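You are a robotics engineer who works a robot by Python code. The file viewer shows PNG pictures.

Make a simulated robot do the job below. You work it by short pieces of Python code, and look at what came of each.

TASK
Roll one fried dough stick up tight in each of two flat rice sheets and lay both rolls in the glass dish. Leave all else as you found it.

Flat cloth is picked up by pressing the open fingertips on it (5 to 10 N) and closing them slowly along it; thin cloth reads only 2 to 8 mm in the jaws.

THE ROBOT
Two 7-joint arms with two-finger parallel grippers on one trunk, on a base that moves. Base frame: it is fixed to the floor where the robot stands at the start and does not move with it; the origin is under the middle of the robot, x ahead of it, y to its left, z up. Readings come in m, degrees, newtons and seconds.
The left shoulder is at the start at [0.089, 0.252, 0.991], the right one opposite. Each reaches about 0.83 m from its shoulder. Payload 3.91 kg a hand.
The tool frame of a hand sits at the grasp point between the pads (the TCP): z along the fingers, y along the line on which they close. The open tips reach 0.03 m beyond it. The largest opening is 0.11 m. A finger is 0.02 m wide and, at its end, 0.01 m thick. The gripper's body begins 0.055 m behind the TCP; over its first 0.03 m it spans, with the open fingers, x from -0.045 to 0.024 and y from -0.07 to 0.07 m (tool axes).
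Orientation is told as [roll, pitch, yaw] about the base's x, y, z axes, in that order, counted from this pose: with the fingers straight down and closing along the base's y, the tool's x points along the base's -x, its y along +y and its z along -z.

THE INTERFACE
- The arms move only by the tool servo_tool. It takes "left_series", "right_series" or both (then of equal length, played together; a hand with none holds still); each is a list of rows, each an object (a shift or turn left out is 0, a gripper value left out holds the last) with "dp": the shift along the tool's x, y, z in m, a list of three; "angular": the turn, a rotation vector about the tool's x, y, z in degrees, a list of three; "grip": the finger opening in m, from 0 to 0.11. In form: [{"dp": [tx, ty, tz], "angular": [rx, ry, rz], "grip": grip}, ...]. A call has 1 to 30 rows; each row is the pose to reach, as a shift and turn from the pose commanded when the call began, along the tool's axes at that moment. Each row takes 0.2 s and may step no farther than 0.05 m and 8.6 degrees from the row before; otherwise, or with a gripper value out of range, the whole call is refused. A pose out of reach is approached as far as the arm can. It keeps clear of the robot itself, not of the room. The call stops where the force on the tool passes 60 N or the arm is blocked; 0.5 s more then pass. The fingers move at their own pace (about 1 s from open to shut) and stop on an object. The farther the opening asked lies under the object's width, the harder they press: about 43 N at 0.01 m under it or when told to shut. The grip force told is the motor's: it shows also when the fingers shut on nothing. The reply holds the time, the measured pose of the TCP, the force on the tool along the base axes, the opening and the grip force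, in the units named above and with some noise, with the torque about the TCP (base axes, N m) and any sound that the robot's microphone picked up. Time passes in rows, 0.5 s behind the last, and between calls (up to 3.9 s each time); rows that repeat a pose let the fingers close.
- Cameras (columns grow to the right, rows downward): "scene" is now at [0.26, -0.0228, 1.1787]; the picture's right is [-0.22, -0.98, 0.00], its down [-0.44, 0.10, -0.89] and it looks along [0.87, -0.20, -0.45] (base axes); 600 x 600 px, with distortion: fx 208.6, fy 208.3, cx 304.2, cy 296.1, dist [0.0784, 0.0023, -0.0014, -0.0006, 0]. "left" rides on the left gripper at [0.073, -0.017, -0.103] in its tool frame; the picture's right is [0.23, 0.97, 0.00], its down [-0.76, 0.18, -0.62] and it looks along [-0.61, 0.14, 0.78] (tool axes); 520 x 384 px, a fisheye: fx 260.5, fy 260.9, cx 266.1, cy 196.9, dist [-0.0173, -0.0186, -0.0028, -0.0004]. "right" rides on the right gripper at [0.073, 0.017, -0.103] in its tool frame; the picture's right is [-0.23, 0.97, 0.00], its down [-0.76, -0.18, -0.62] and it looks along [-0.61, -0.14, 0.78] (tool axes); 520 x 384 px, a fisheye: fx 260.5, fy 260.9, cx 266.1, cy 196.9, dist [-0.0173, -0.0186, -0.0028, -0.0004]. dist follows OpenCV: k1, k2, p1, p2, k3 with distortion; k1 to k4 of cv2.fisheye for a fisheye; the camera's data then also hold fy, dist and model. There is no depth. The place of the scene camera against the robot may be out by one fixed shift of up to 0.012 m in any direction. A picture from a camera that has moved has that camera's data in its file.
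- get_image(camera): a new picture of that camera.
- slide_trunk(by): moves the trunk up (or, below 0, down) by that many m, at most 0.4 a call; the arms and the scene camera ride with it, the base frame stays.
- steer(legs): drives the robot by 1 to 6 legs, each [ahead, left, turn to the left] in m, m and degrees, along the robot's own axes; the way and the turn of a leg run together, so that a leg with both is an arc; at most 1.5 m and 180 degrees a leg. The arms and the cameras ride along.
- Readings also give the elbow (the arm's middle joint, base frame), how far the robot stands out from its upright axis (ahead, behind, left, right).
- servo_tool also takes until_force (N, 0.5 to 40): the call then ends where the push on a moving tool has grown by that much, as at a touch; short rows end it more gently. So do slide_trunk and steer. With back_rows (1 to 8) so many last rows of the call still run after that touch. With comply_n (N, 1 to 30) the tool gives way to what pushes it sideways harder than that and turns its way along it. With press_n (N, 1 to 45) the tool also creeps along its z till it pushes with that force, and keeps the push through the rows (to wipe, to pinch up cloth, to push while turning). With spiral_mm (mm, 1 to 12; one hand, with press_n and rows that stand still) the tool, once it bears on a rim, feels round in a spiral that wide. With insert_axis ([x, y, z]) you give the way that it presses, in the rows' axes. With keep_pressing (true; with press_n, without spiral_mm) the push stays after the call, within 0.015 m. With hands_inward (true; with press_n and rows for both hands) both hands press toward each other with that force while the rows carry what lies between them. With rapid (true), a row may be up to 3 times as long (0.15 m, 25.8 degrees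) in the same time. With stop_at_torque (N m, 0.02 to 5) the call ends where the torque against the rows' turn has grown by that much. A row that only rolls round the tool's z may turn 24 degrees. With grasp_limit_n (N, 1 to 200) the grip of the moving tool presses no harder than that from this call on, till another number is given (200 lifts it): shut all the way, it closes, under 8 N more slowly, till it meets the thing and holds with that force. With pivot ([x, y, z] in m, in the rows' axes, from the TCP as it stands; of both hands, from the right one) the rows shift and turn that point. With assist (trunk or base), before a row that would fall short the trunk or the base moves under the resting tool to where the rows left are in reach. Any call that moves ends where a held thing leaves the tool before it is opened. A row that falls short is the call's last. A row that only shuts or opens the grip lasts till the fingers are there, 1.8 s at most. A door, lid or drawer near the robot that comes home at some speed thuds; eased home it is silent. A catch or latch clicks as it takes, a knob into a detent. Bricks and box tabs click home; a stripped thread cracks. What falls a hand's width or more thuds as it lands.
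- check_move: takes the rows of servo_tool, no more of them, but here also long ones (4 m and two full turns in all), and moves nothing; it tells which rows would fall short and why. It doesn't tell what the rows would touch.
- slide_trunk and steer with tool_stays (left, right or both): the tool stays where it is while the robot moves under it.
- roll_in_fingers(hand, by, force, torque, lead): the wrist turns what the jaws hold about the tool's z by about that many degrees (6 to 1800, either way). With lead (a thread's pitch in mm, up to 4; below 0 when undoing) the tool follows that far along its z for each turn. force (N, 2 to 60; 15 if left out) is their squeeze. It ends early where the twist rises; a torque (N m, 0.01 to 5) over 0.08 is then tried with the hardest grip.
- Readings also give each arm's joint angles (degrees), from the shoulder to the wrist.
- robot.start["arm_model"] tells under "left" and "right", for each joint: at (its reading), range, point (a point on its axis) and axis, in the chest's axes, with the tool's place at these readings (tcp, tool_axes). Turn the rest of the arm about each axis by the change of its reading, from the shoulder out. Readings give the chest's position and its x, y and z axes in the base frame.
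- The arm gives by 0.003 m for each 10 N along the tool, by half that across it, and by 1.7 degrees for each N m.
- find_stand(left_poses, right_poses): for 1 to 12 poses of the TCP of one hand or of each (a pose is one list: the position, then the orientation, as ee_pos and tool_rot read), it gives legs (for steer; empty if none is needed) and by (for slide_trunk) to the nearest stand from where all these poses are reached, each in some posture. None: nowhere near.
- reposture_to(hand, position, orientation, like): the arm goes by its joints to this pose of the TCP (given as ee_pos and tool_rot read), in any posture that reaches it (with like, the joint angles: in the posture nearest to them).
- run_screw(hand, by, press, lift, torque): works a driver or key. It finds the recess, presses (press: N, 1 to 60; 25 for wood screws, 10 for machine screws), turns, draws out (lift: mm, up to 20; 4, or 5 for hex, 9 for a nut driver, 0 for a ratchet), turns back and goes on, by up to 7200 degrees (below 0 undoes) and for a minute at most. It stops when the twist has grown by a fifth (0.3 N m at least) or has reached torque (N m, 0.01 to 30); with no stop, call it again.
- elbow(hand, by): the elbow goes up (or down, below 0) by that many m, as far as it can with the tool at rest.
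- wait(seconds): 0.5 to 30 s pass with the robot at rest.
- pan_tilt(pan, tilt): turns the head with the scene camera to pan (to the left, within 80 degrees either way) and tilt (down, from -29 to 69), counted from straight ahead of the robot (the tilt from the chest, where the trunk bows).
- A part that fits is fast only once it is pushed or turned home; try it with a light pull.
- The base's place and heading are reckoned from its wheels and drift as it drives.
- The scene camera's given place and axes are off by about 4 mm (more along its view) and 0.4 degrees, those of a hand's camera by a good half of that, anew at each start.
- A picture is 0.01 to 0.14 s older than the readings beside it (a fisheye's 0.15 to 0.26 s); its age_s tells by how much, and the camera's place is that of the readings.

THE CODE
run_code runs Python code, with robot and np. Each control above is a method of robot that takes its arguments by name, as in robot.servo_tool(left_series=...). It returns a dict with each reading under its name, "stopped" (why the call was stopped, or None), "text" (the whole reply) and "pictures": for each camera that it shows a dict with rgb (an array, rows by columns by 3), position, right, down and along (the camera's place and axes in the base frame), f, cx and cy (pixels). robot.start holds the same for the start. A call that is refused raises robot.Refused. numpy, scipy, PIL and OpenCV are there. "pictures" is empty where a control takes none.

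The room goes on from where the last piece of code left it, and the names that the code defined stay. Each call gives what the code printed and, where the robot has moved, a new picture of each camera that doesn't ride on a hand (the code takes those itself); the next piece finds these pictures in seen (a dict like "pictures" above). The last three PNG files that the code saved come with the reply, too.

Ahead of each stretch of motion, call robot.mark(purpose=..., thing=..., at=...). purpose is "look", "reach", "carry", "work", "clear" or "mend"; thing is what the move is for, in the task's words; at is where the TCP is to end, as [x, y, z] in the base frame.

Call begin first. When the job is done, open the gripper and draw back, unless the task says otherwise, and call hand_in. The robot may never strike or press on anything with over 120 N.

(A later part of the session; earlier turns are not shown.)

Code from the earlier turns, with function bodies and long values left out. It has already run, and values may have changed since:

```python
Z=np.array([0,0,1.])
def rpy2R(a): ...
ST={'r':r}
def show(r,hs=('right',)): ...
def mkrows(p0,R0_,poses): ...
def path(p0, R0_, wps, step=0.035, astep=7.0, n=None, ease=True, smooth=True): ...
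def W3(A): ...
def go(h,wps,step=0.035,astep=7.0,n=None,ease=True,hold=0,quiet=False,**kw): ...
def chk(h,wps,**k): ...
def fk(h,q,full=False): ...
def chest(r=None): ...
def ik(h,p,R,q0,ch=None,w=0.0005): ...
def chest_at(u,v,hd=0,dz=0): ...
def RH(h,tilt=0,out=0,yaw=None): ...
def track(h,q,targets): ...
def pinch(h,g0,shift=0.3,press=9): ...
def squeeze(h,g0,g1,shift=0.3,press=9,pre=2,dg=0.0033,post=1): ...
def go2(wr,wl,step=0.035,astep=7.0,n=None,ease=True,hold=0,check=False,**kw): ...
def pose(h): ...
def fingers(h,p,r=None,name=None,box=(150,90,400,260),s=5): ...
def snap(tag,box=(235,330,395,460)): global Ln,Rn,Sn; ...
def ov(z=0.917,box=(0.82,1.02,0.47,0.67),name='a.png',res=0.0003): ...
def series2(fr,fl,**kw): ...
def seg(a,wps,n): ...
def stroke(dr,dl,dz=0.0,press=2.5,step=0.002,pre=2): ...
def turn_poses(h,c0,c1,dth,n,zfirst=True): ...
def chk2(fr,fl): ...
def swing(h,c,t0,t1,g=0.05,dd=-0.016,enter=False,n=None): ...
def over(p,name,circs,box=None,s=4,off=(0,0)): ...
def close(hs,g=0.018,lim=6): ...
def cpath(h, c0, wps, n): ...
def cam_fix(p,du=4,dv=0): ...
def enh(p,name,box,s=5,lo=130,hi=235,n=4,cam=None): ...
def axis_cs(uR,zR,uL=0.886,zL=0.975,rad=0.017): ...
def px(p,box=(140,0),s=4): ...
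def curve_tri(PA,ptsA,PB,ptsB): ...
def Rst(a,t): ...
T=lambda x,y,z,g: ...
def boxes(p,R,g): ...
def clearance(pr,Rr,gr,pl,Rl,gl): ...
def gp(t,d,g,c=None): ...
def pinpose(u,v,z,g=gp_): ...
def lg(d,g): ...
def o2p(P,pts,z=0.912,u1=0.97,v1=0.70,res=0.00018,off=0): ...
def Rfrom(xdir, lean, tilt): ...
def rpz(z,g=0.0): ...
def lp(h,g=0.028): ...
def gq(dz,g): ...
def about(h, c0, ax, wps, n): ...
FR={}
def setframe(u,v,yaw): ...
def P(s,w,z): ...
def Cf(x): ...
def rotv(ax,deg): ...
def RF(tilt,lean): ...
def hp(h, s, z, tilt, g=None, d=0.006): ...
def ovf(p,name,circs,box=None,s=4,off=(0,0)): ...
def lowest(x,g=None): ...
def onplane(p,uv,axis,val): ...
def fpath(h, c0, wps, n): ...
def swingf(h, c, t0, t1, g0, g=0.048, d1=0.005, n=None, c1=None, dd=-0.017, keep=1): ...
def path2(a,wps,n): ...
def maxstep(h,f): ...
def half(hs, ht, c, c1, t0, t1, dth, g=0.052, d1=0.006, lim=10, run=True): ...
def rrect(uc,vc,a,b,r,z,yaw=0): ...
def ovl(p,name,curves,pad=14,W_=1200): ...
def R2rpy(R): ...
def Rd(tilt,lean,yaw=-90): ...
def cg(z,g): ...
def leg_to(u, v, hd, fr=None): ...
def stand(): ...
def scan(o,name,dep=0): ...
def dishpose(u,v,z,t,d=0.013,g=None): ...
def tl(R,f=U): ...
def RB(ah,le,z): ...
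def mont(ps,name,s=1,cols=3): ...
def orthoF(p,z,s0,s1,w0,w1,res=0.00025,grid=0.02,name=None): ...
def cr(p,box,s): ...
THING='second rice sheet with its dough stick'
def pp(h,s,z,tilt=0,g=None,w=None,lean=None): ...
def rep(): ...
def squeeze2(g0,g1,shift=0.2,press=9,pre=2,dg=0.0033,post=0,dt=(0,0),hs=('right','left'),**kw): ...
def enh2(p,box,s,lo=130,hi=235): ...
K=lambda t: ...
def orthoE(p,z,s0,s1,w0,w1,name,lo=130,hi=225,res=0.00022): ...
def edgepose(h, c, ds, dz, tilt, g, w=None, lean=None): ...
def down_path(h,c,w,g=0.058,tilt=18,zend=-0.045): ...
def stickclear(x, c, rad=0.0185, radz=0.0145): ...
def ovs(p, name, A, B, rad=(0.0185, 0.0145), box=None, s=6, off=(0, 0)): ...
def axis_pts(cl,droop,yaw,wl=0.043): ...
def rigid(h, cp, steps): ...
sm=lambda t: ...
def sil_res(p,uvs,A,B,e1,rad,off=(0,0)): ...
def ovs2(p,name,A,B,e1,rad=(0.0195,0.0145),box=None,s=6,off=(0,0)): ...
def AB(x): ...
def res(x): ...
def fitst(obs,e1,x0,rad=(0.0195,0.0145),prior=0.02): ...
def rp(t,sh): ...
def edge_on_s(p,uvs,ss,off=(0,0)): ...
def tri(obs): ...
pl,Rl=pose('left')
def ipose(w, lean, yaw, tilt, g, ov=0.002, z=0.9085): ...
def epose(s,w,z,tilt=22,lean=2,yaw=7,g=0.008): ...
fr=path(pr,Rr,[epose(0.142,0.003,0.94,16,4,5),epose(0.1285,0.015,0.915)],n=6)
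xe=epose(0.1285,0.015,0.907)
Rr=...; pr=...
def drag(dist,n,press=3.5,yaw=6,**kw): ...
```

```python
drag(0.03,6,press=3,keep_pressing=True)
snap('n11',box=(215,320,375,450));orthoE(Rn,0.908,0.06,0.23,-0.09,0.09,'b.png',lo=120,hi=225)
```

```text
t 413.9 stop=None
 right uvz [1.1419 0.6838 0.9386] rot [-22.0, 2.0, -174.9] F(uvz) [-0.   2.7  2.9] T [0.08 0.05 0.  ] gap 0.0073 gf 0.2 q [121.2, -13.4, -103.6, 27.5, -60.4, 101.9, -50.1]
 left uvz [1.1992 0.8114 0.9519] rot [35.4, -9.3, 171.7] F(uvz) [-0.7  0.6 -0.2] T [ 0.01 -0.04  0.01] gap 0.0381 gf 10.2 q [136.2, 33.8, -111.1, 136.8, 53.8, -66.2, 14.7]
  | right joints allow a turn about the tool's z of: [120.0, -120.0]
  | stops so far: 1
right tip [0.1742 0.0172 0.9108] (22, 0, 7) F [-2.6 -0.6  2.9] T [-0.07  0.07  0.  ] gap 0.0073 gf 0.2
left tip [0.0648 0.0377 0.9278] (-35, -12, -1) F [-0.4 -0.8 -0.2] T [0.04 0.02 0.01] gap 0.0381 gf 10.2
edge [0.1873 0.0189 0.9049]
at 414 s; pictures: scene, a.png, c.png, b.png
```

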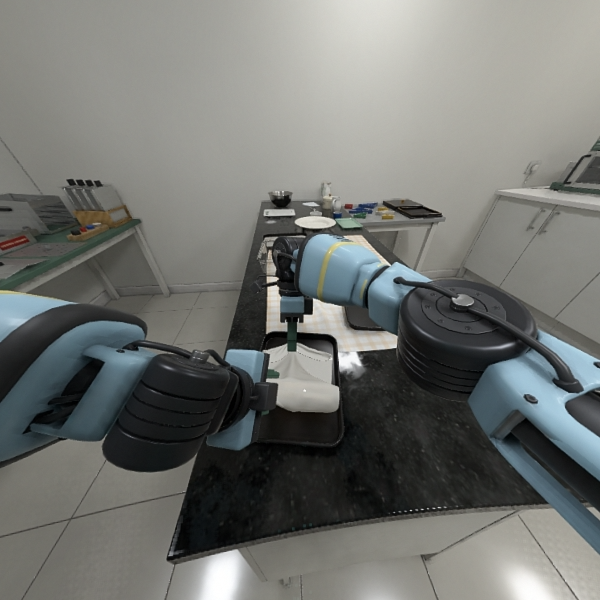

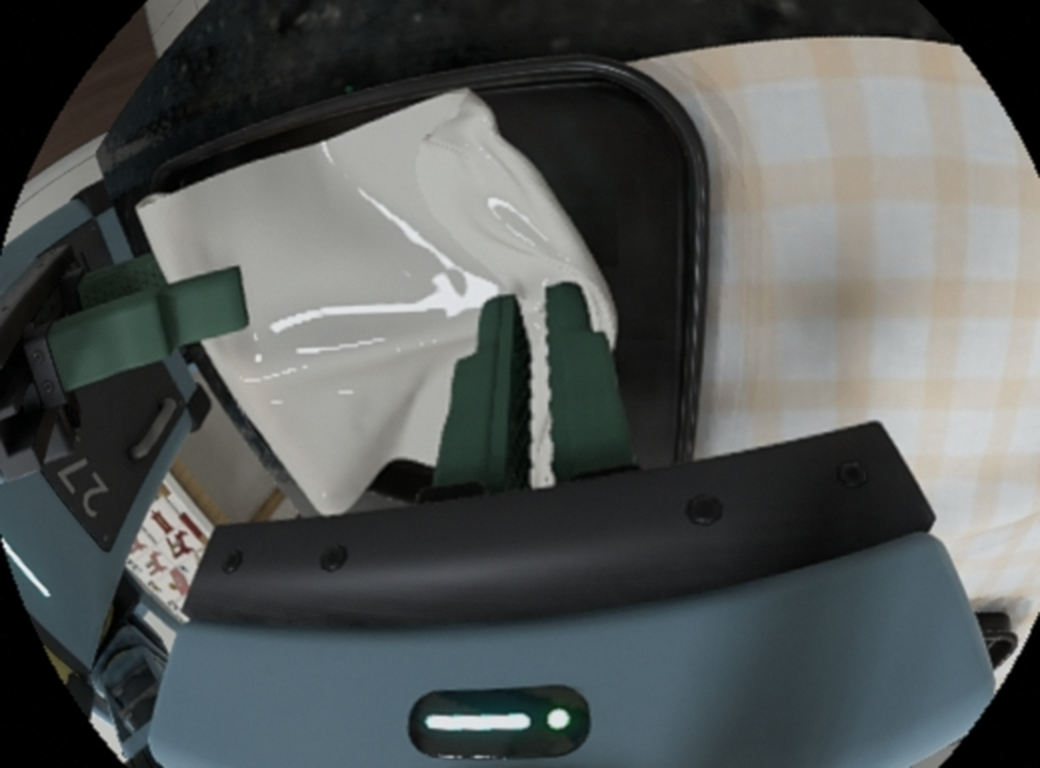

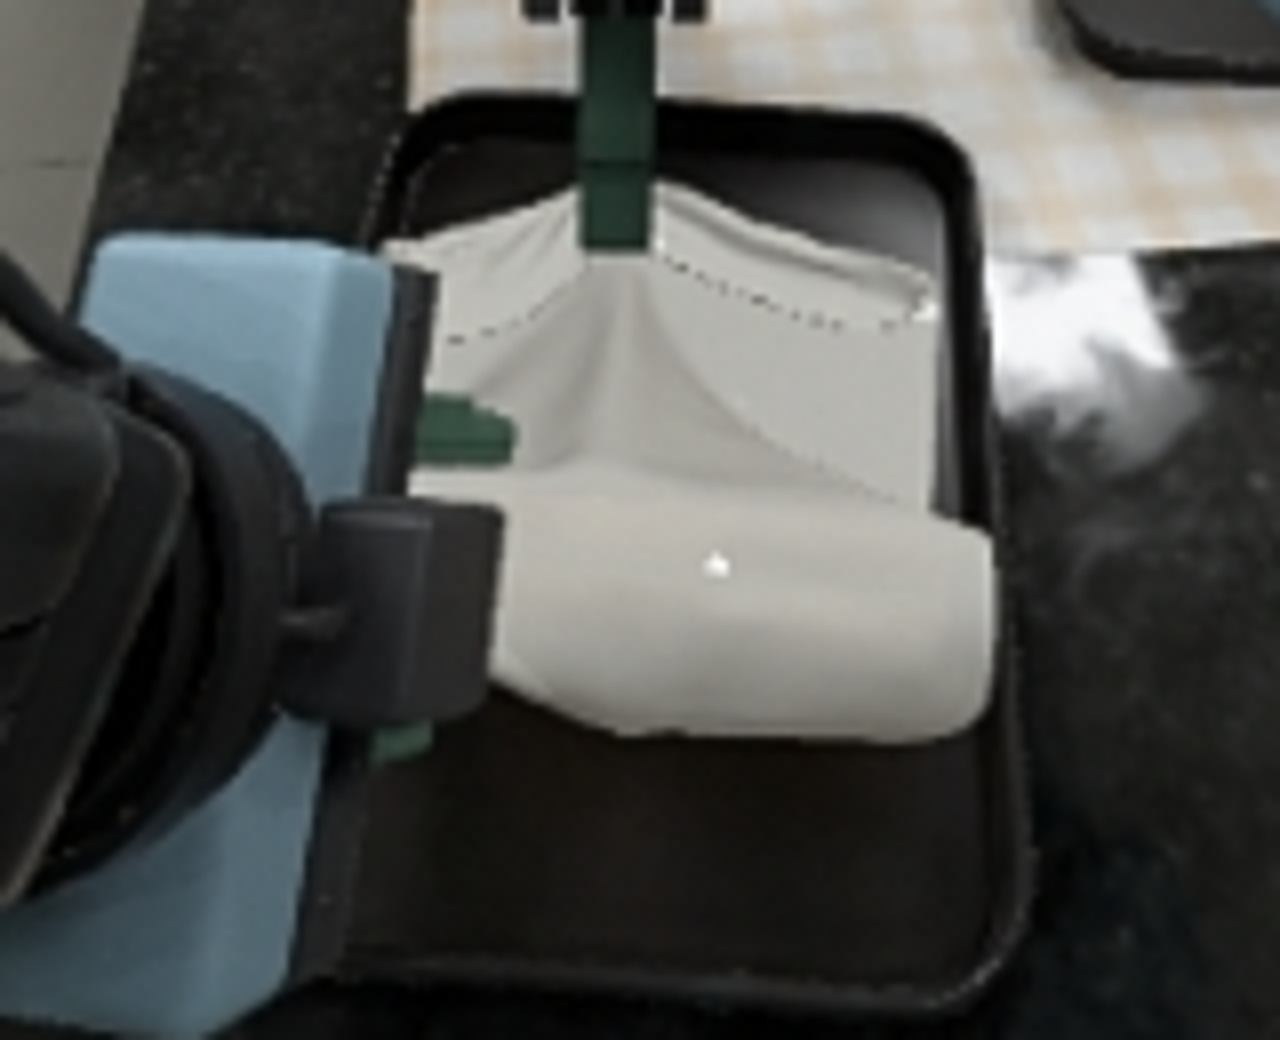

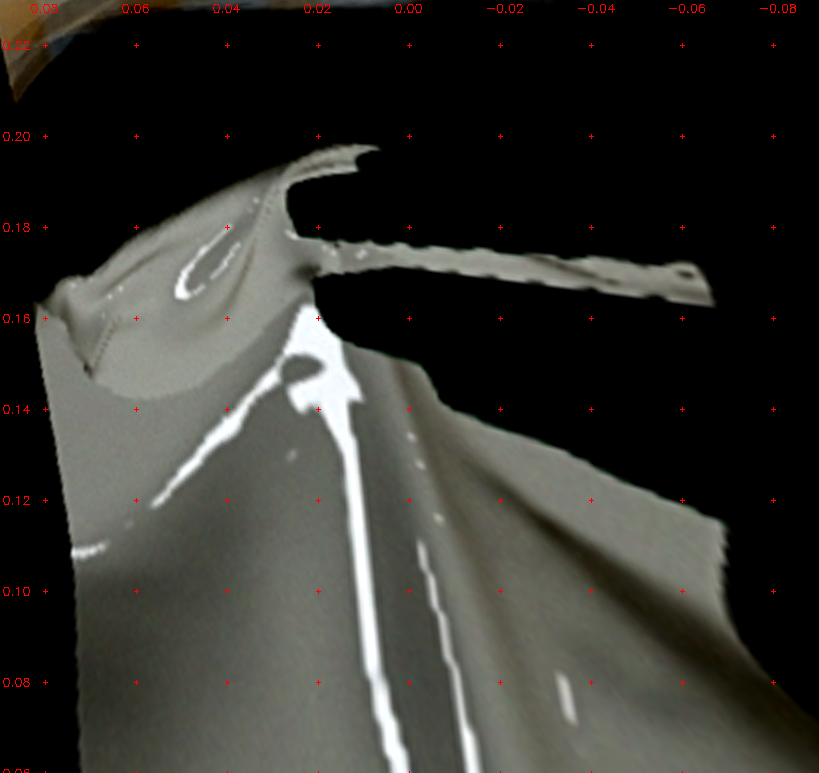

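```python
pr,Rr=pose('right')
f=[(pr+Z*z_,Rr) for z_ in (0.0003,0.0006,0.0009,0.0012,0.0016,0.002,0.003,0.005)]+[(pr+Z*0.012-FR['f']*0.004,Rr),(pr+Z*0.022-FR['f']*0.014,Rr)]
robot.mark(purpose='clear',thing='folded edge of the second rice sheet',at=f[-1][0].tolist())
series2(f,None);rep()
snap('n12',box=(215,320,375,450));orthoE(Rn,0.908,0.06,0.23,-0.09,0.09,'b.png',lo=120,hi=225)
```

```text
t 416.4 stop=None
 right uvz [1.1456 0.6961 0.9603] rot [-21.6, 1.9, -174.9] F(uvz) [-0.2  0.1 -0.6] T [ 0.02 -0.    0.01] gap 0.0078 gf 0.0 q [124.3, -8.9, -102.0, 38.8, -59.2, 100.5, -43.6]
 left uvz [1.1989 0.8114 0.9519] rot [35.4, -9.4, 171.7] F(uvz) [-0.  -0.1 -1.7] T [0.01 0.02 0.  ] gap 0.0381 gf 9.7 q [136.2, 33.9, -111.1, 136.8, 53.8, -66.2, 14.7]
  | right joints allow a turn about the tool's z of: [220.0, -130.0]
  | stops so far: 1
right tip [0.1615 0.0179 0.9324] (22, -1, 7) F [-0.1 -0.2 -0.6] T [-0.    0.02  0.01] gap 0.0078 gf 0.0
left tip [0.0649 0.0375 0.9278] (-35, -12, -1) F [ 0.1  0.  -1.7] T [-0.02  0.01  0.  ] gap 0.0381 gf 9.7
at 416 s; pictures: scene, a.png, c.png, b.png
```

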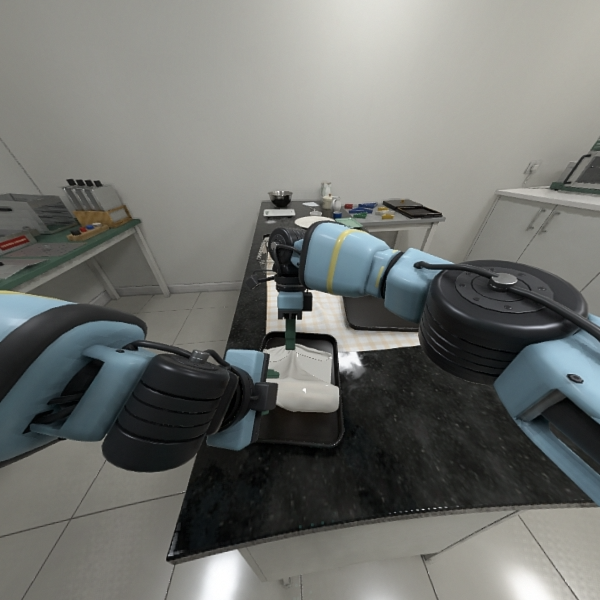

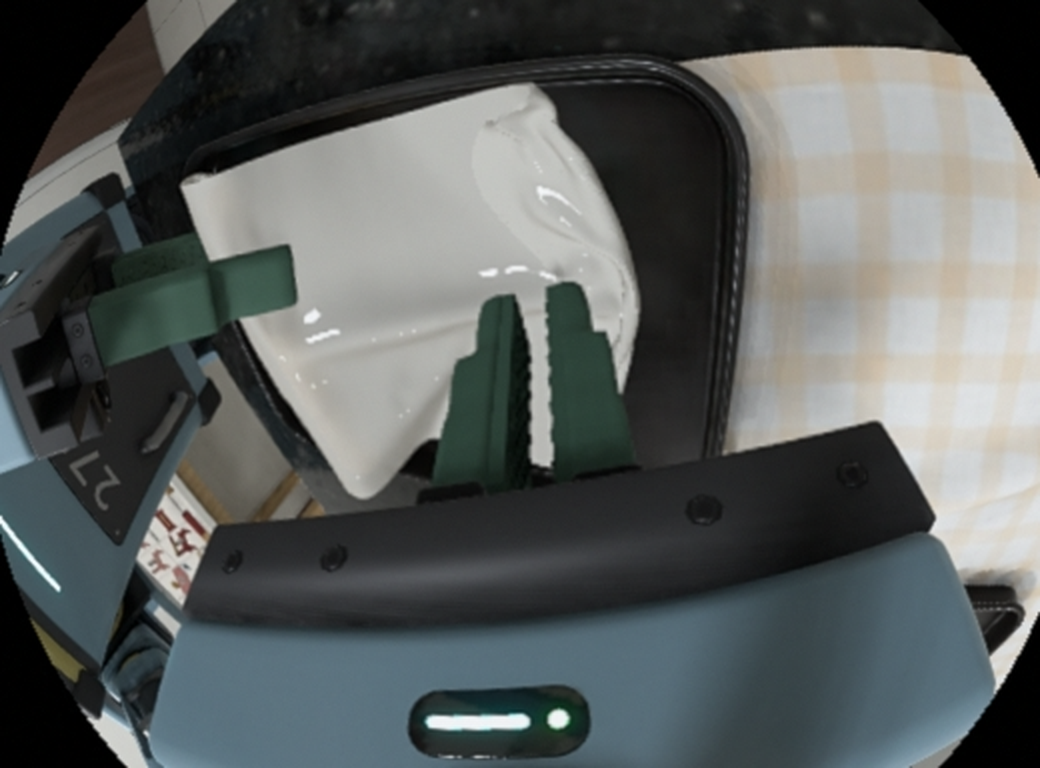

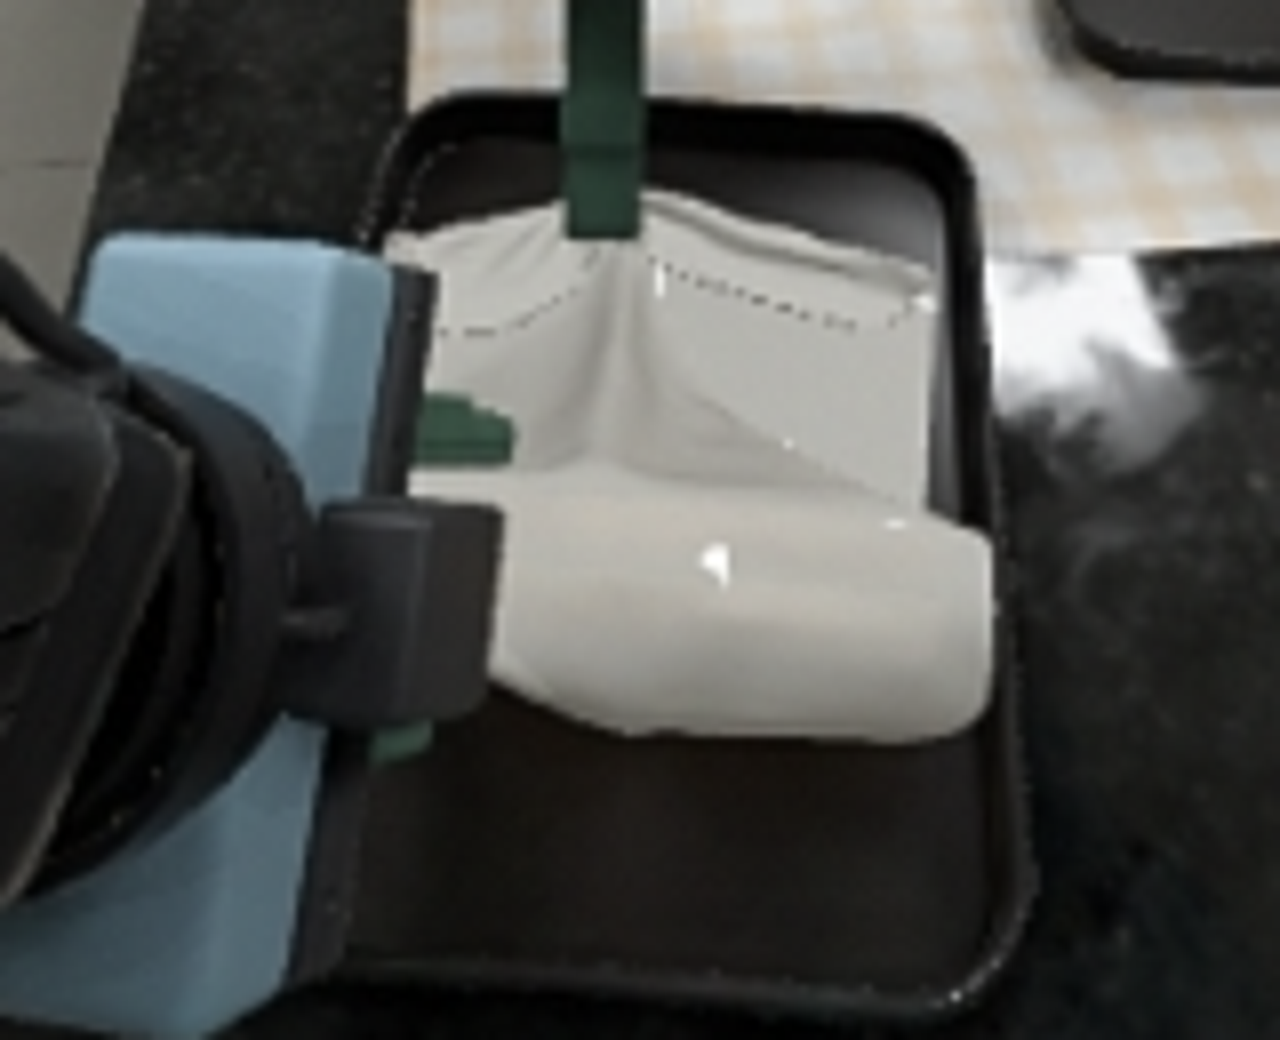

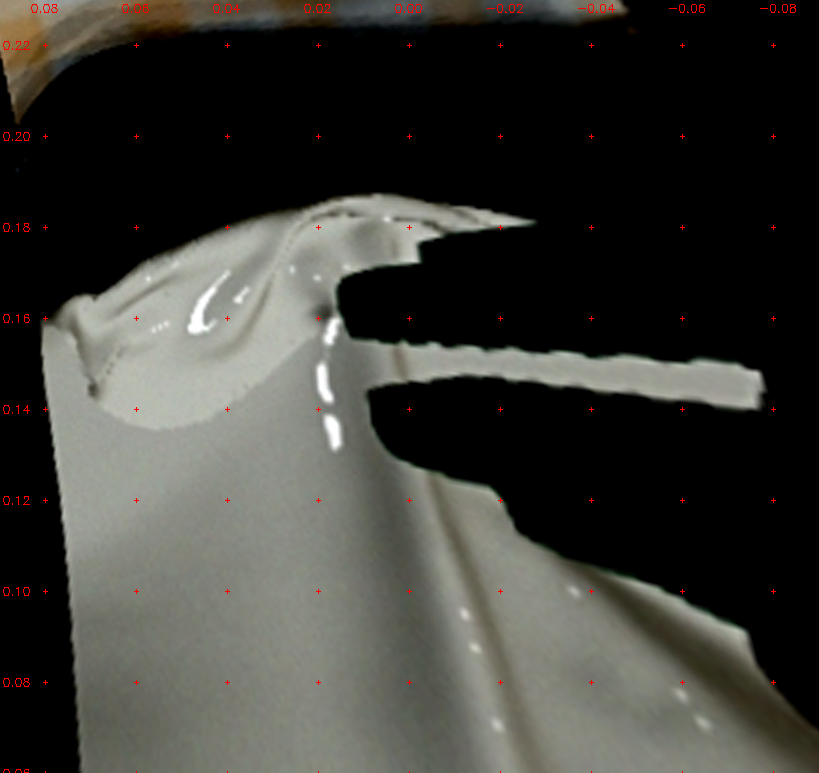

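```python
cF=(0.061,0.934);cG=(0.0,1.062);n=15
fl=[pose('left')]*2+fpath('left',cF,[(0.066,0.985,6,0),(0.045,1.04,25,0),(cG[0],cG[1],45,0)],n-2)
pr,Rr=pose('right')
fr=path(pr,Rr,[pp('right',0.165,0.99,15,0.02,w=-0.02,lean=10),pp('right',0.15,1.06,0,0.04,w=-0.06,lean=18),pp('right',0.125,1.10,-15,0.056,w=-0.08,lean=21)],n=n)
print([float(clearance(*fr[i],*fl[i][:2],0.038)[0]) for i in range(n)],maxstep('right',fr),maxstep('left',fl))
print([Cf(x[0]+0.021*x[1][:,2])[[0,2]].tolist() for x in fl])
print([Cf(x[0]+0.03*x[1][:,2])[[0,2]].tolist() for x in fr])
chk2(fr,fl)
```

```text
[0.0543, 0.0563, 0.0533, 0.0499, 0.0479, 0.0473, 0.0516, 0.0609, 0.0716, 0.0728, 0.0643, 0.0595, 0.0592, 0.0616, 0.0653] [0.022 4.18 ] [0.017 5.636]
[[0.0599, 0.935], [0.0599, 0.935], [0.0622, 0.9446], [0.0637, 0.9547], [0.0646, 0.9659], [0.065, 0.9784], [0.0647, 0.9922], [0.0615, 1.0079], [0.0555, 1.0235], [0.0482, 1.0365], [0.0406, 1.0453], [0.0311, 1.0521], [0.0207, 1.0573], [0.0103, 1.061], [-0.0, 1.0635]]
[[0.163, 0.9405], [0.1641, 0.9493], [0.1649, 0.9595], [0.1652, 0.9715], [0.1651, 0.9854], [0.1646, 1.0012], [0.162, 1.0192], [0.1577, 1.0373], [0.1526, 1.0534], [0.1475, 1.0659], [0.1425, 1.076], [0.1377, 1.0842], [0.1332, 1.0907], [0.1291, 1.0958], [0.125, 1.1]]
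every row is in reach
at 416 s; pictures: scene
```

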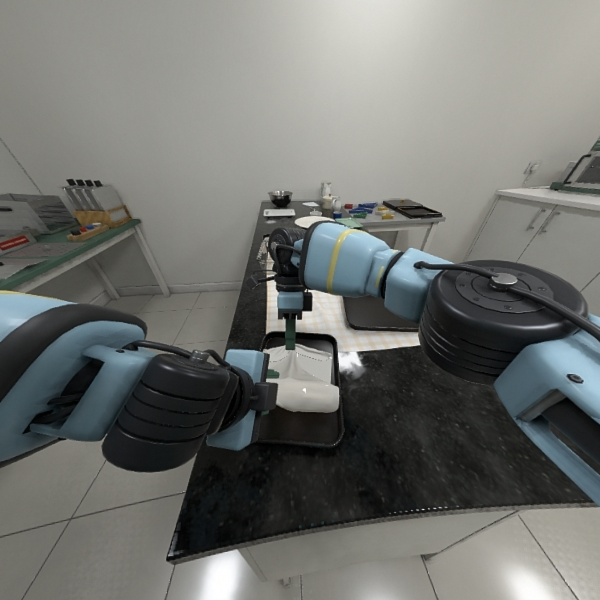

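```python
robot.mark(purpose='work',thing=THING+' (bring the tail under the stick)',at=fl[-1][0].tolist())
series2(fr,fl);rep();snap('n13',box=(200,320,380,470))
```

```text
t 419.8 stop=None
 right uvz [1.0515 0.7741 1.1278] rot [15.8, 20.1, -175.2] F(uvz) [0.8 0.7 0.1] T [0.05 0.01 0.  ] gap 0.0566 gf 0.2 q [147.1, 34.3, -93.7, 107.2, -73.3, 71.6, -13.2]
 left uvz [1.2102 0.8551 1.0845] rot [-10.5, -11.9, -179.3] F(uvz) [-0.1 -0.1 -0.2] T [-0.03 -0.03 -0.01] gap 0.0381 gf 11.0 q [144.5, 33.0, -94.4, 111.8, 127.5, -82.7, -17.1]
  | left joints allow a turn about the tool's z of: [170.0, -200.0]
  | right joints allow a turn about the tool's z of: [190.0, -160.0]
  | stops so far: 1
right tip [ 0.1255 -0.0806  1.1007] (-15, 21, 0) F [-0.8  0.6  0.1] T [-0.02  0.05  0.  ] gap 0.0566 gf 0.2
left tip [-0.0022  0.0383  1.0556] (10, -12, 0) F [ 0.1 -0.1 -0.2] T [ 0.03 -0.02 -0.01] gap 0.0381 gf 11.0
at 422 s; pictures: scene, a.png, b.png, c.png
```

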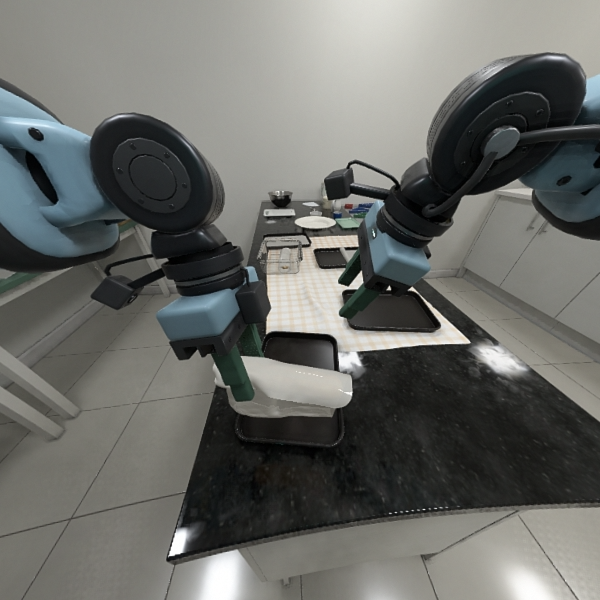

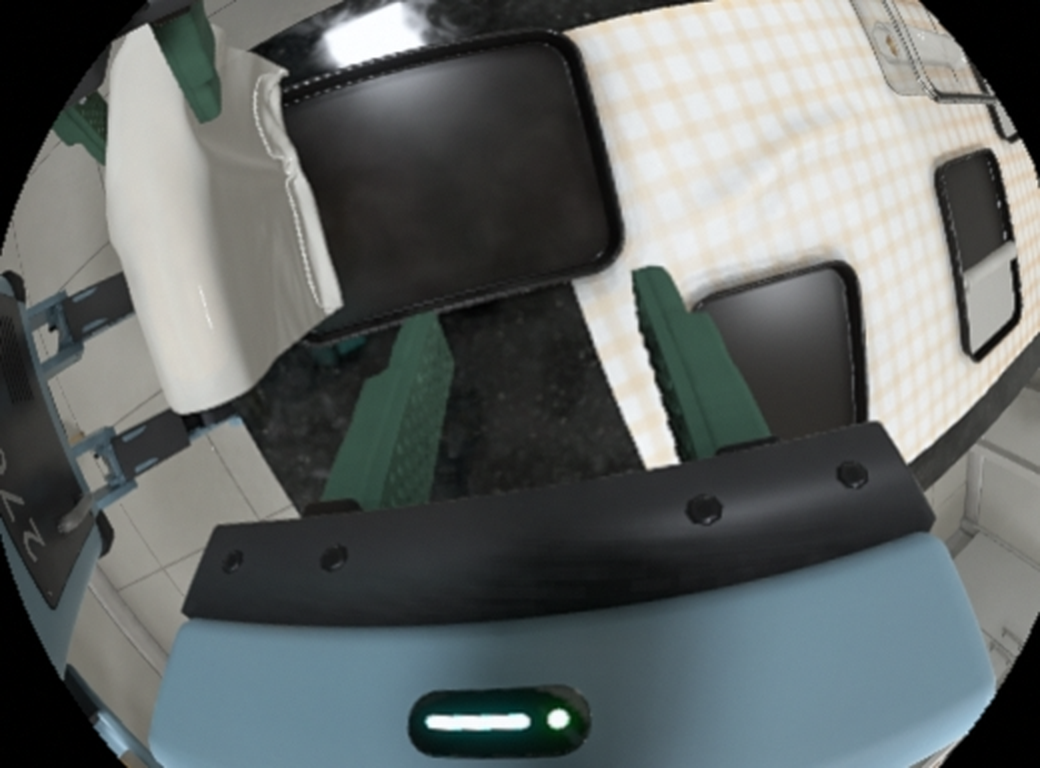

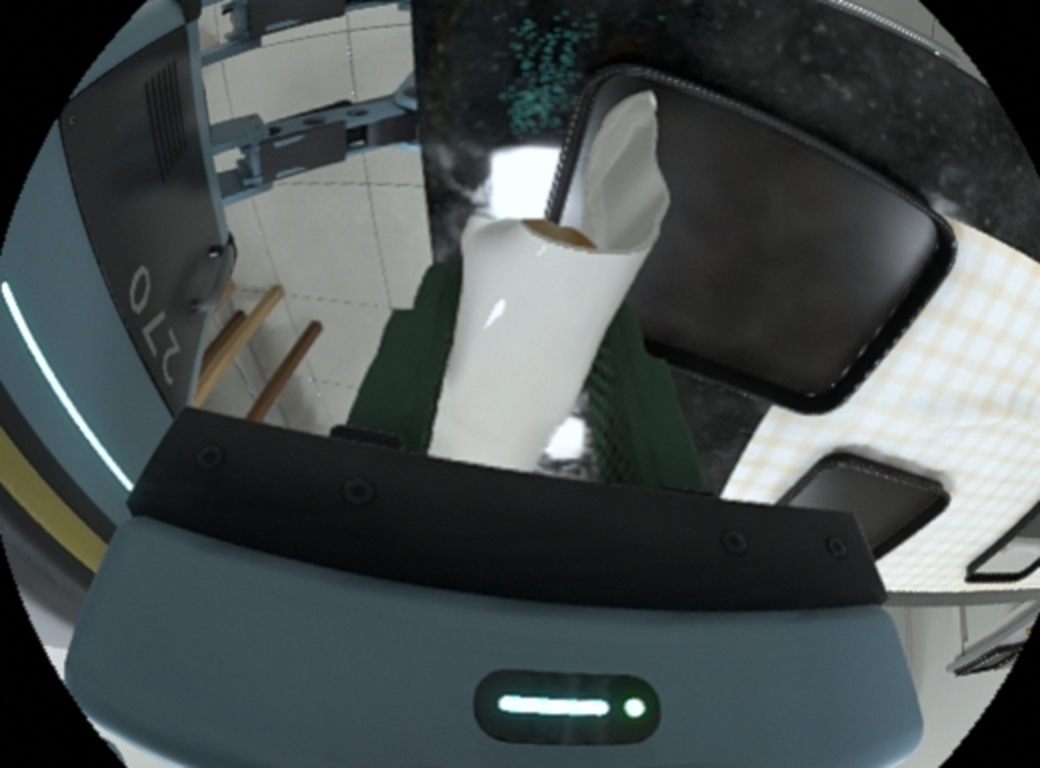

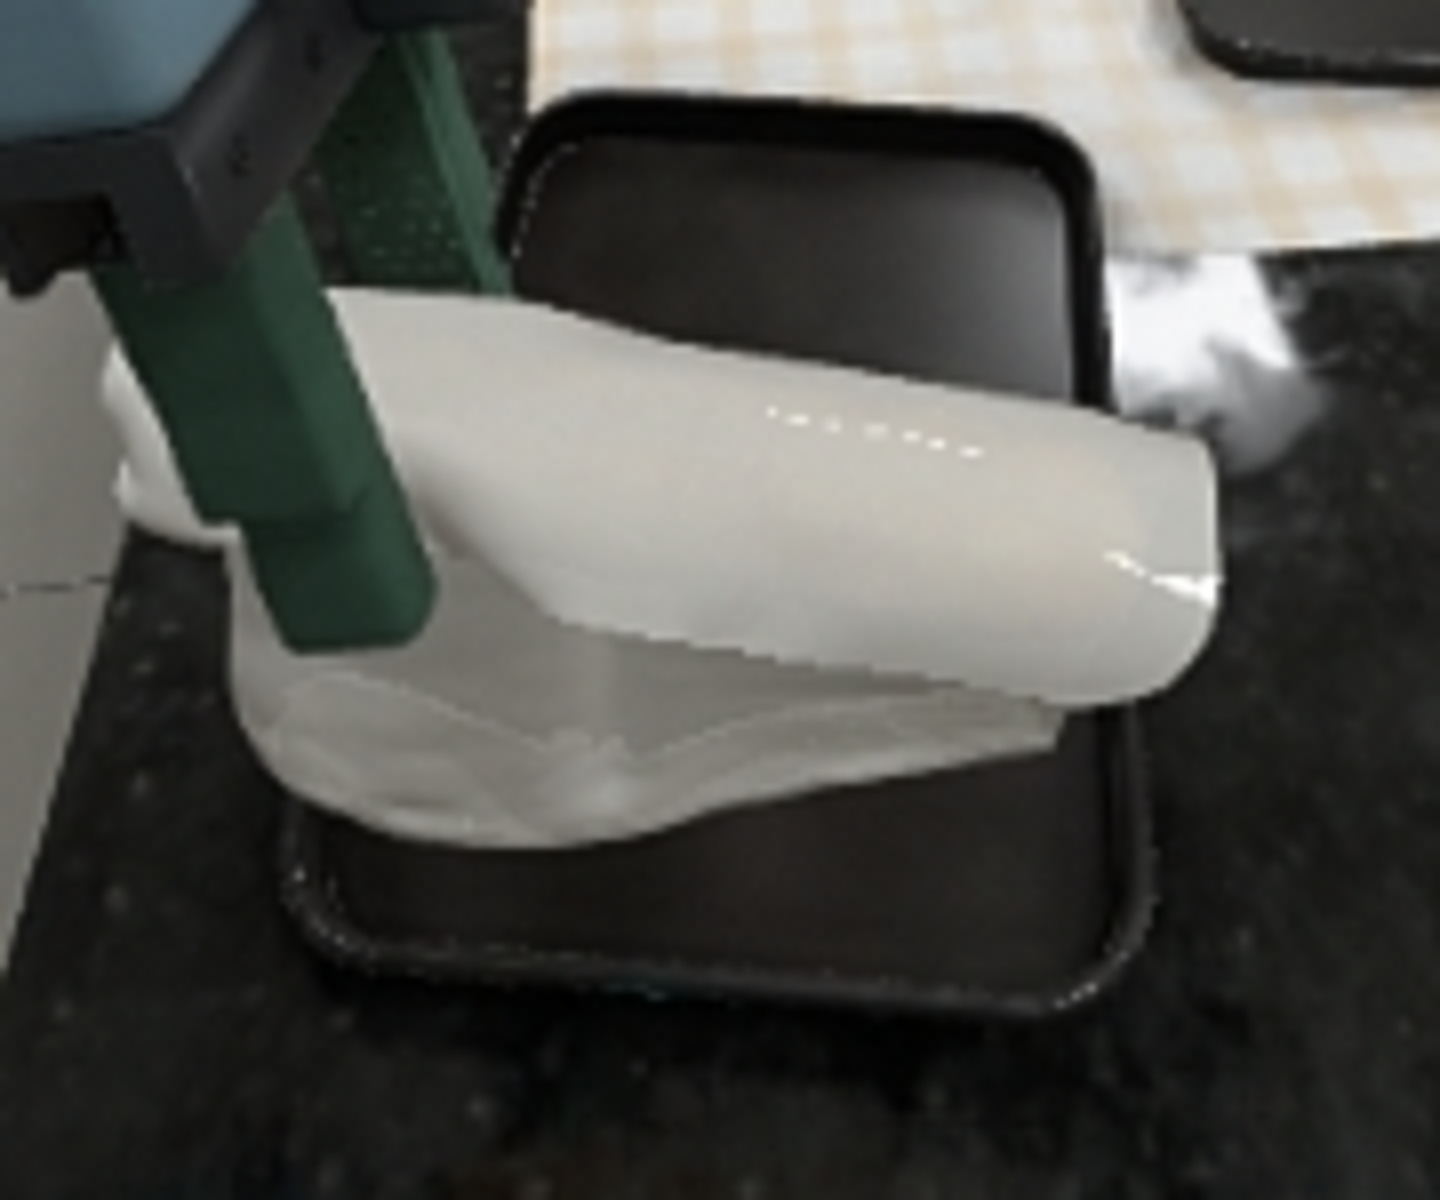

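```python
print('right corner',tri([(Rn,(171,153)),(Sn,(200+1055/8,320+748/8+2.5))]))
print('left corner',tri([(Rn,(143,37)),(Ln,(327,46))]))
print('mid',tri([(Rn,(149,82)),(Sn,(200+590/8,320+840/8+2.5))]))
print('lip mid',tri([(Rn,(143,82)),(Sn,(200+580/8,320+740/8+2.5))]))
# bottom silhouette of the scene camera against that of the left and right cameras
for uv in [(300,800),(400,838),(520,848),(650,830),(750,805),(900,775)]:
    print([onplane(Sn,(200+uv[0]/8,320+uv[1]/8+2.5),'s',s_).tolist() for s_ in (0.0,0.01,0.02,0.03)])
for uv in [(141,55),(149,82),(157,105),(165,130)]:
    print('R',[onplane(Rn,uv,'s',s_).tolist() for s_ in (0.0,0.01,0.02,0.03)])
for uv in [(310,50),(296,70),(286,92),(280,110)]:
    print('L',[onplane(Ln,uv,'z',z_).tolist() for z_ in (0.92,0.935)])
e1=pose('left')[1][:,1].copy()
x=fitst([(Rn,[(53,95),(67,145),(85,203),(104,100),(112,150)],(0,0),1),(Sn,[(200+700/8,320+347/8),(200+900/8,320+378/8),(200+1100/8,320+408/8)],(0,-2.5),0.5),(Ln,[(320,125),(295,185),(270,230)],(0,0),1)],e1,[0.0,1.063,0.0,1.058])
```

```text
right corner (array([ 0.0332, -0.0754,  0.9166]), [3.3, 3.3])
left corner (array([0.0244, 0.0856, 0.9324]), [6.8, 6.8])
mid (array([0.0188, 0.0284, 0.8894]), [5.6, 5.6])
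lip mid (array([0.0203, 0.0248, 0.9277]), [2.2, 2.2])
[[0.0, 0.0738, 0.9377], [0.01, 0.0816, 0.9142], [0.02, 0.0895, 0.8907], [0.03, 0.0973, 0.8673]]
[[0.0, 0.0552, 0.9252], [0.01, 0.0618, 0.9009], [0.02, 0.0685, 0.8766], [0.03, 0.0751, 0.8524]]
[[0.0, 0.0304, 0.9254], [0.01, 0.0355, 0.9012], [0.02, 0.0405, 0.8769], [0.03, 0.0456, 0.8527]]
[[0.0, 0.0031, 0.9379], [0.01, 0.0063, 0.9145], [0.02, 0.0096, 0.891], [0.03, 0.0129, 0.8676]]
[[-0.0, -0.0172, 0.9517], [0.01, -0.0152, 0.9292], [0.02, -0.0133, 0.9066], [0.03, -0.0113, 0.8841]]
[[0.0, -0.0458, 0.9688], [0.01, -0.0456, 0.9473], [0.02, -0.0455, 0.9259], [0.03, -0.0453, 0.9044]]
R [[0.0, 0.1013, 0.8322], [0.01, 0.0858, 0.8726], [0.02, 0.0704, 0.913], [0.03, 0.055, 0.9534]]
R [[-0.0, 0.0553, 0.807], [0.01, 0.0443, 0.8498], [0.02, 0.0333, 0.8927], [0.03, 0.0223, 0.9355]]
R [[0.0, 0.0148, 0.78], [0.01, 0.0077, 0.8254], [0.02, 0.0007, 0.8709], [0.03, -0.0064, 0.9164]]
R [[0.0, -0.0331, 0.7598], [0.01, -0.0355, 0.8072], [0.02, -0.038, 0.8546], [0.03, -0.0404, 0.9021]]
L [[0.005, 0.0702, 0.92], [0.005, 0.0743, 0.935]]
L [[-0.0018, 0.0448, 0.92], [-0.0015, 0.0504, 0.935]]
L [[-0.0049, 0.017, 0.92], [-0.0043, 0.0243, 0.935]]
L [[-0.0054, -0.0067, 0.92], [-0.0048, 0.0021, 0.935]]
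[-8.0000e-04  1.0714e+00 -2.0000e-03  1.0609e+00] [ 1.8 -1.   0.3  2.3 -1.4 -0.8 -0.5 -0.1 -0.9  1.2  0.3 -0.   0.2 -0.
  0.1]
at 422 s; pictures: none, as the robot has not moved
```

```python
cp=P(0.0,0.039,1.066);f_=FR['f']
def stp(ds,dz,th,ro,dw=0): return (f_*ds+Z*dz+FR['a']*dw,th,ro,0)
st=[stp(-0.055*sm(t),-0.012*sm(max(0,t-0.4)/0.6),0,-6*sm(min(1,t*1.4))) for t in np.arange(1,7)/6]
fl=rigid('left',cp,st);print(tl(fl[-1][1],FR['f']),maxstep('left',fl))
if chk2(None,fl):
    robot.mark(purpose='work',thing=THING+' (bring the tail under the stick)',at=fl[-1][0].tolist())
    series2(None,fl);rep();snap('n14',box=(180,345,380,505))
```

```text
(11, -18, -1) [0.014 2.064]
every row is in reach
t 425.8 stop=None
 right uvz [1.0513 0.7737 1.1276] rot [15.7, 20.1, -175.3] F(uvz) [-0.6 -0.8  0.6] T [ 0.02 -0.   -0.01] gap 0.0566 gf 0.1 q [147.0, 34.3, -93.7, 107.1, -73.3, 71.6, -13.3]
 left uvz [1.224  0.9082 1.0704] rot [-10.8, -17.7, -179.2] F(uvz) [ 0.4  0.6 -0.2] T [-0.   -0.06  0.01] gap 0.0381 gf 10.2 q [143.6, 39.8, -92.8, 125.4, 127.4, -74.4, -11.9]
  | left joints allow a turn about the tool's z of: [180.0, -200.0]
  | stops so far: 1
right tip [ 0.1259 -0.0807  1.1005] (-15, 21, 0) F [ 0.9 -0.4  0.6] T [-0.    0.02 -0.01] gap 0.0566 gf 0.1
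left tip [-0.0571  0.0365  1.0423] (11, -18, -1) F [-0.7  0.3 -0.2] T [0.06 0.01 0.01] gap 0.0381 gf 10.2
at 426 s; pictures: scene, a.png, b.png, c.png
```

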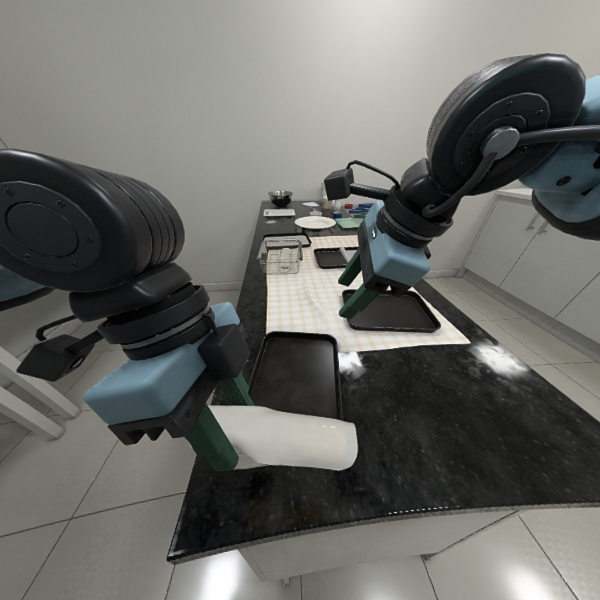

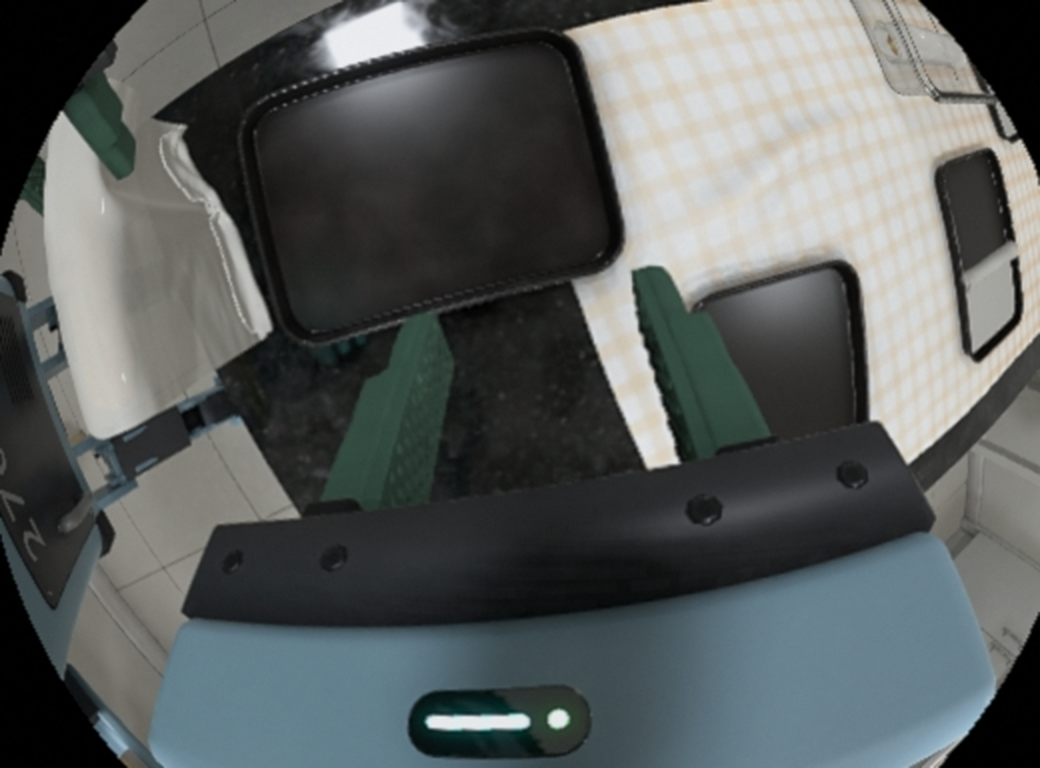

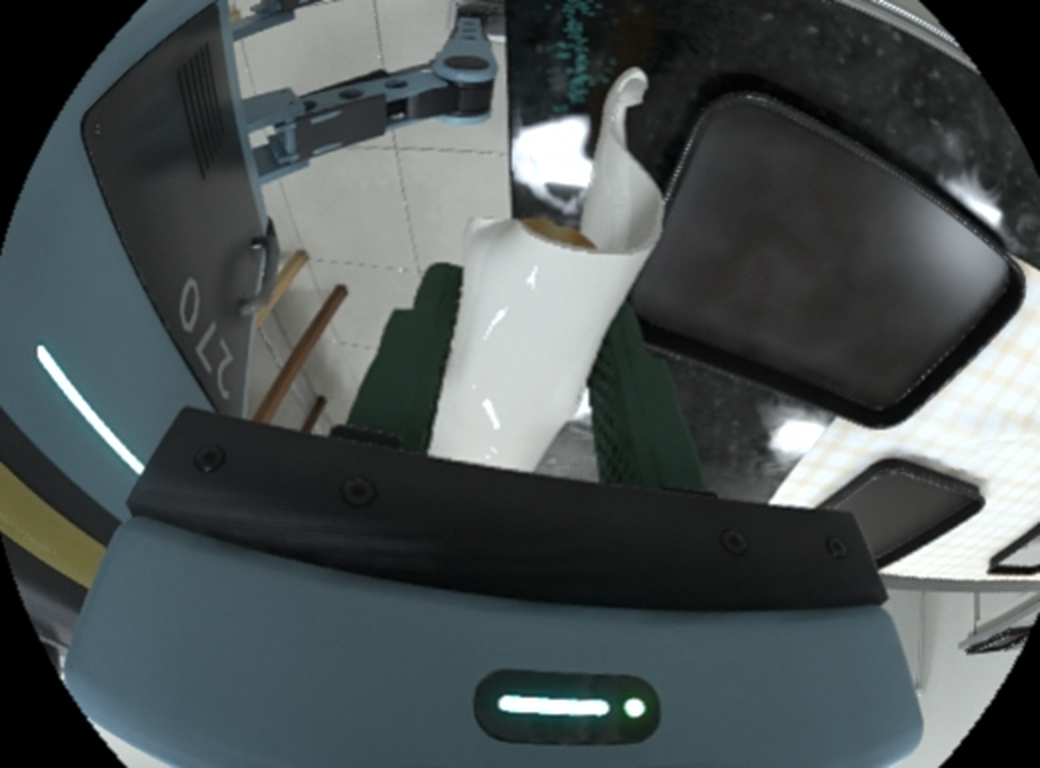

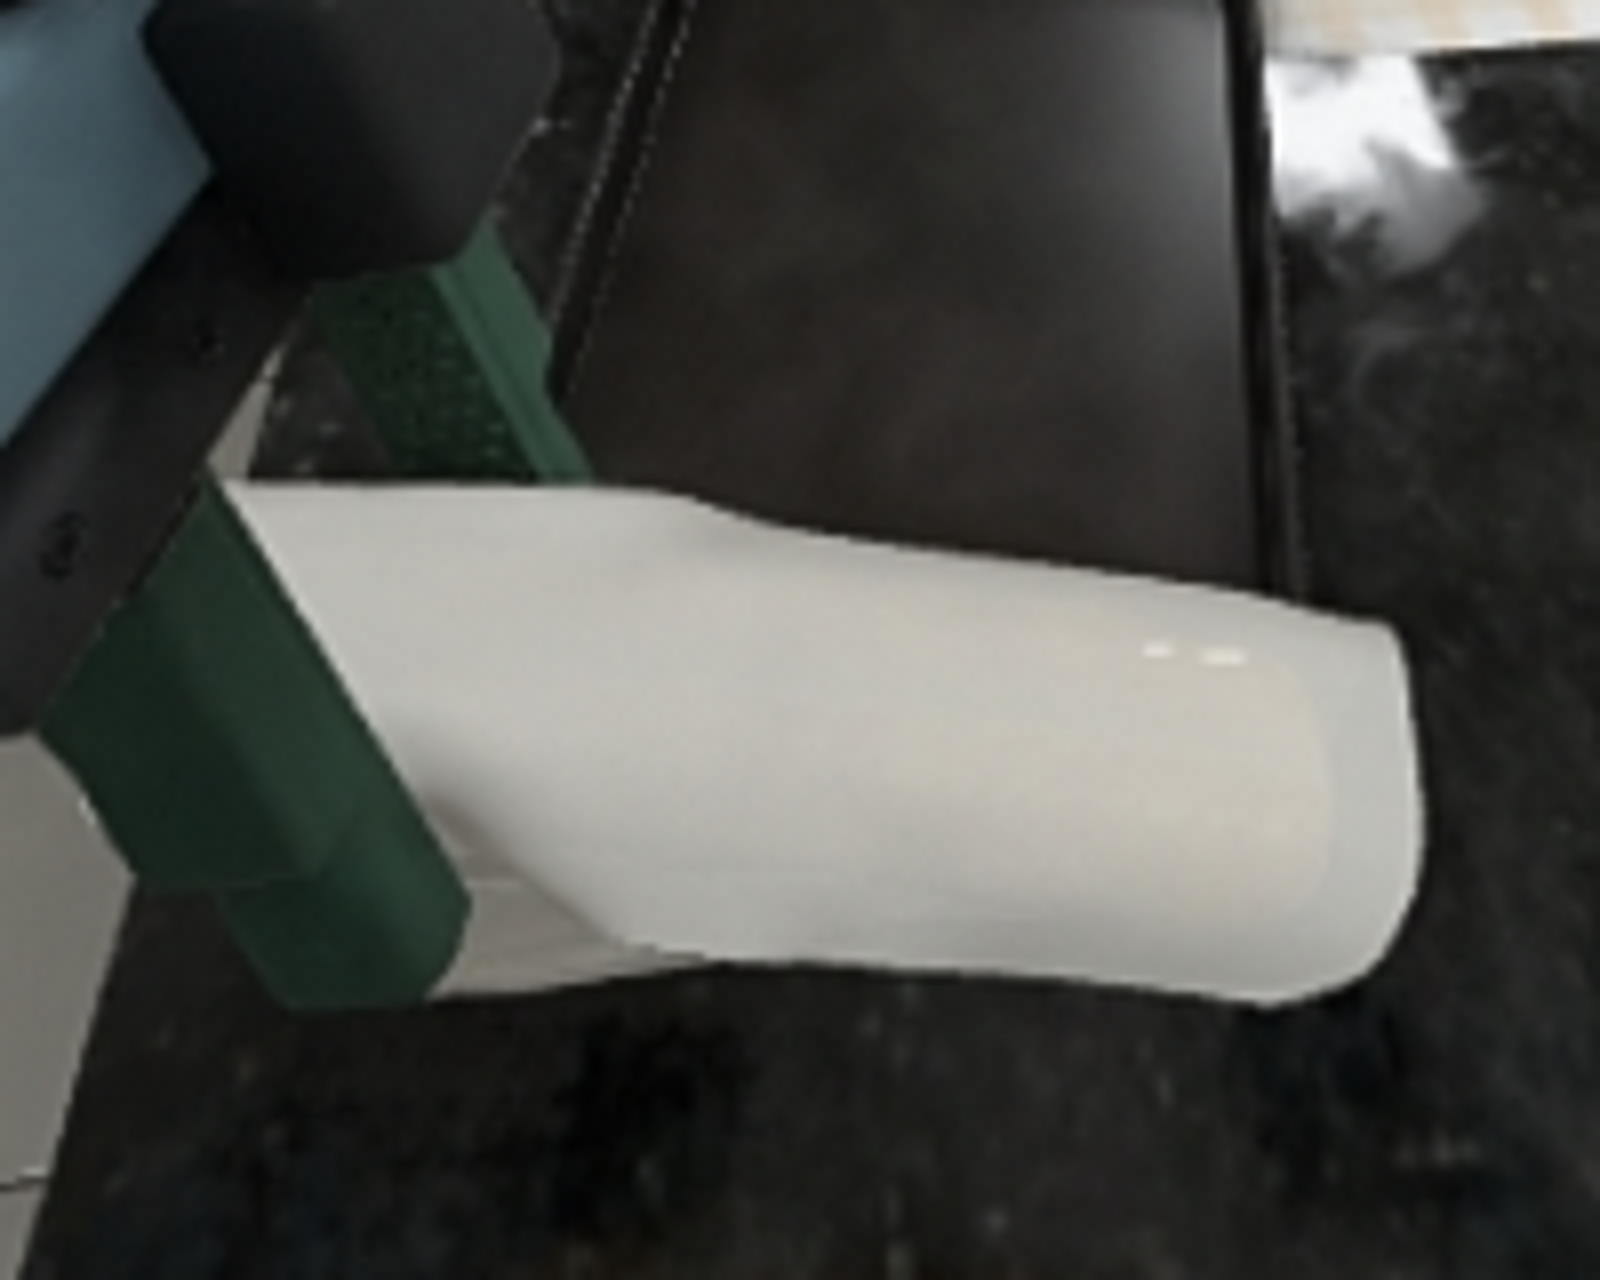

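```python
print('left corner',tri([(Rn,(92,63)),(Ln,(322,40))]),tri([(Rn,(88,63)),(Ln,(318,34))]))
for uv in [(92,63),(96,85),(108,100),(118,122),(128,148),(136,165)]:
    print('R',uv,[onplane(Rn,uv,'z',z_).tolist() for z_ in (0.905,0.92,0.935)])
for uv in [(121,80),(127,120),(137,155)]:
    print('rim',onplane(Rn,uv,'z',0.916))
for uv in [(331,105),(345,68)]:
    print('rim L',onplane(Ln,uv,'z',0.916))
enh(Rn,'a.png',(20,30,170,230),s=6,lo=20,hi=200)
enh(Ln,'b.png',(270,20,370,140),s=8,lo=20,hi=220)
```

```text
left corner (array([-0.0453,  0.0794,  0.9363]), [0.3, 0.3]) (array([-0.0508,  0.0829,  0.9363]), [0.8, 0.8])
R (92, 63) [[-0.0599, 0.0933, 0.905], [-0.0528, 0.0867, 0.92], [-0.0457, 0.0801, 0.935]]
R (96, 85) [[-0.0574, 0.056, 0.905], [-0.0504, 0.051, 0.92], [-0.0434, 0.0461, 0.935]]
R (108, 100) [[-0.0418, 0.0266, 0.905], [-0.0355, 0.0229, 0.92], [-0.0292, 0.0192, 0.935]]
R (118, 122) [[-0.0331, -0.0092, 0.905], [-0.0272, -0.0113, 0.92], [-0.0212, -0.0134, 0.935]]
R (128, 148) [[-0.0273, -0.0484, 0.905], [-0.0216, -0.0489, 0.92], [-0.0159, -0.0493, 0.935]]
R (136, 165) [[-0.0223, -0.0742, 0.905], [-0.0168, -0.0735, 0.92], [-0.0113, -0.0728, 0.935]]
rim [-0.013   0.0442  0.916 ]
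rim [-0.0152 -0.0125  0.916 ]
rim [-0.013  -0.0614  0.916 ]
rim L [-0.0142  0.0085  0.916 ]
rim L [-0.0163  0.0537  0.916 ]
at 426 s; pictures: a.png, b.png
```

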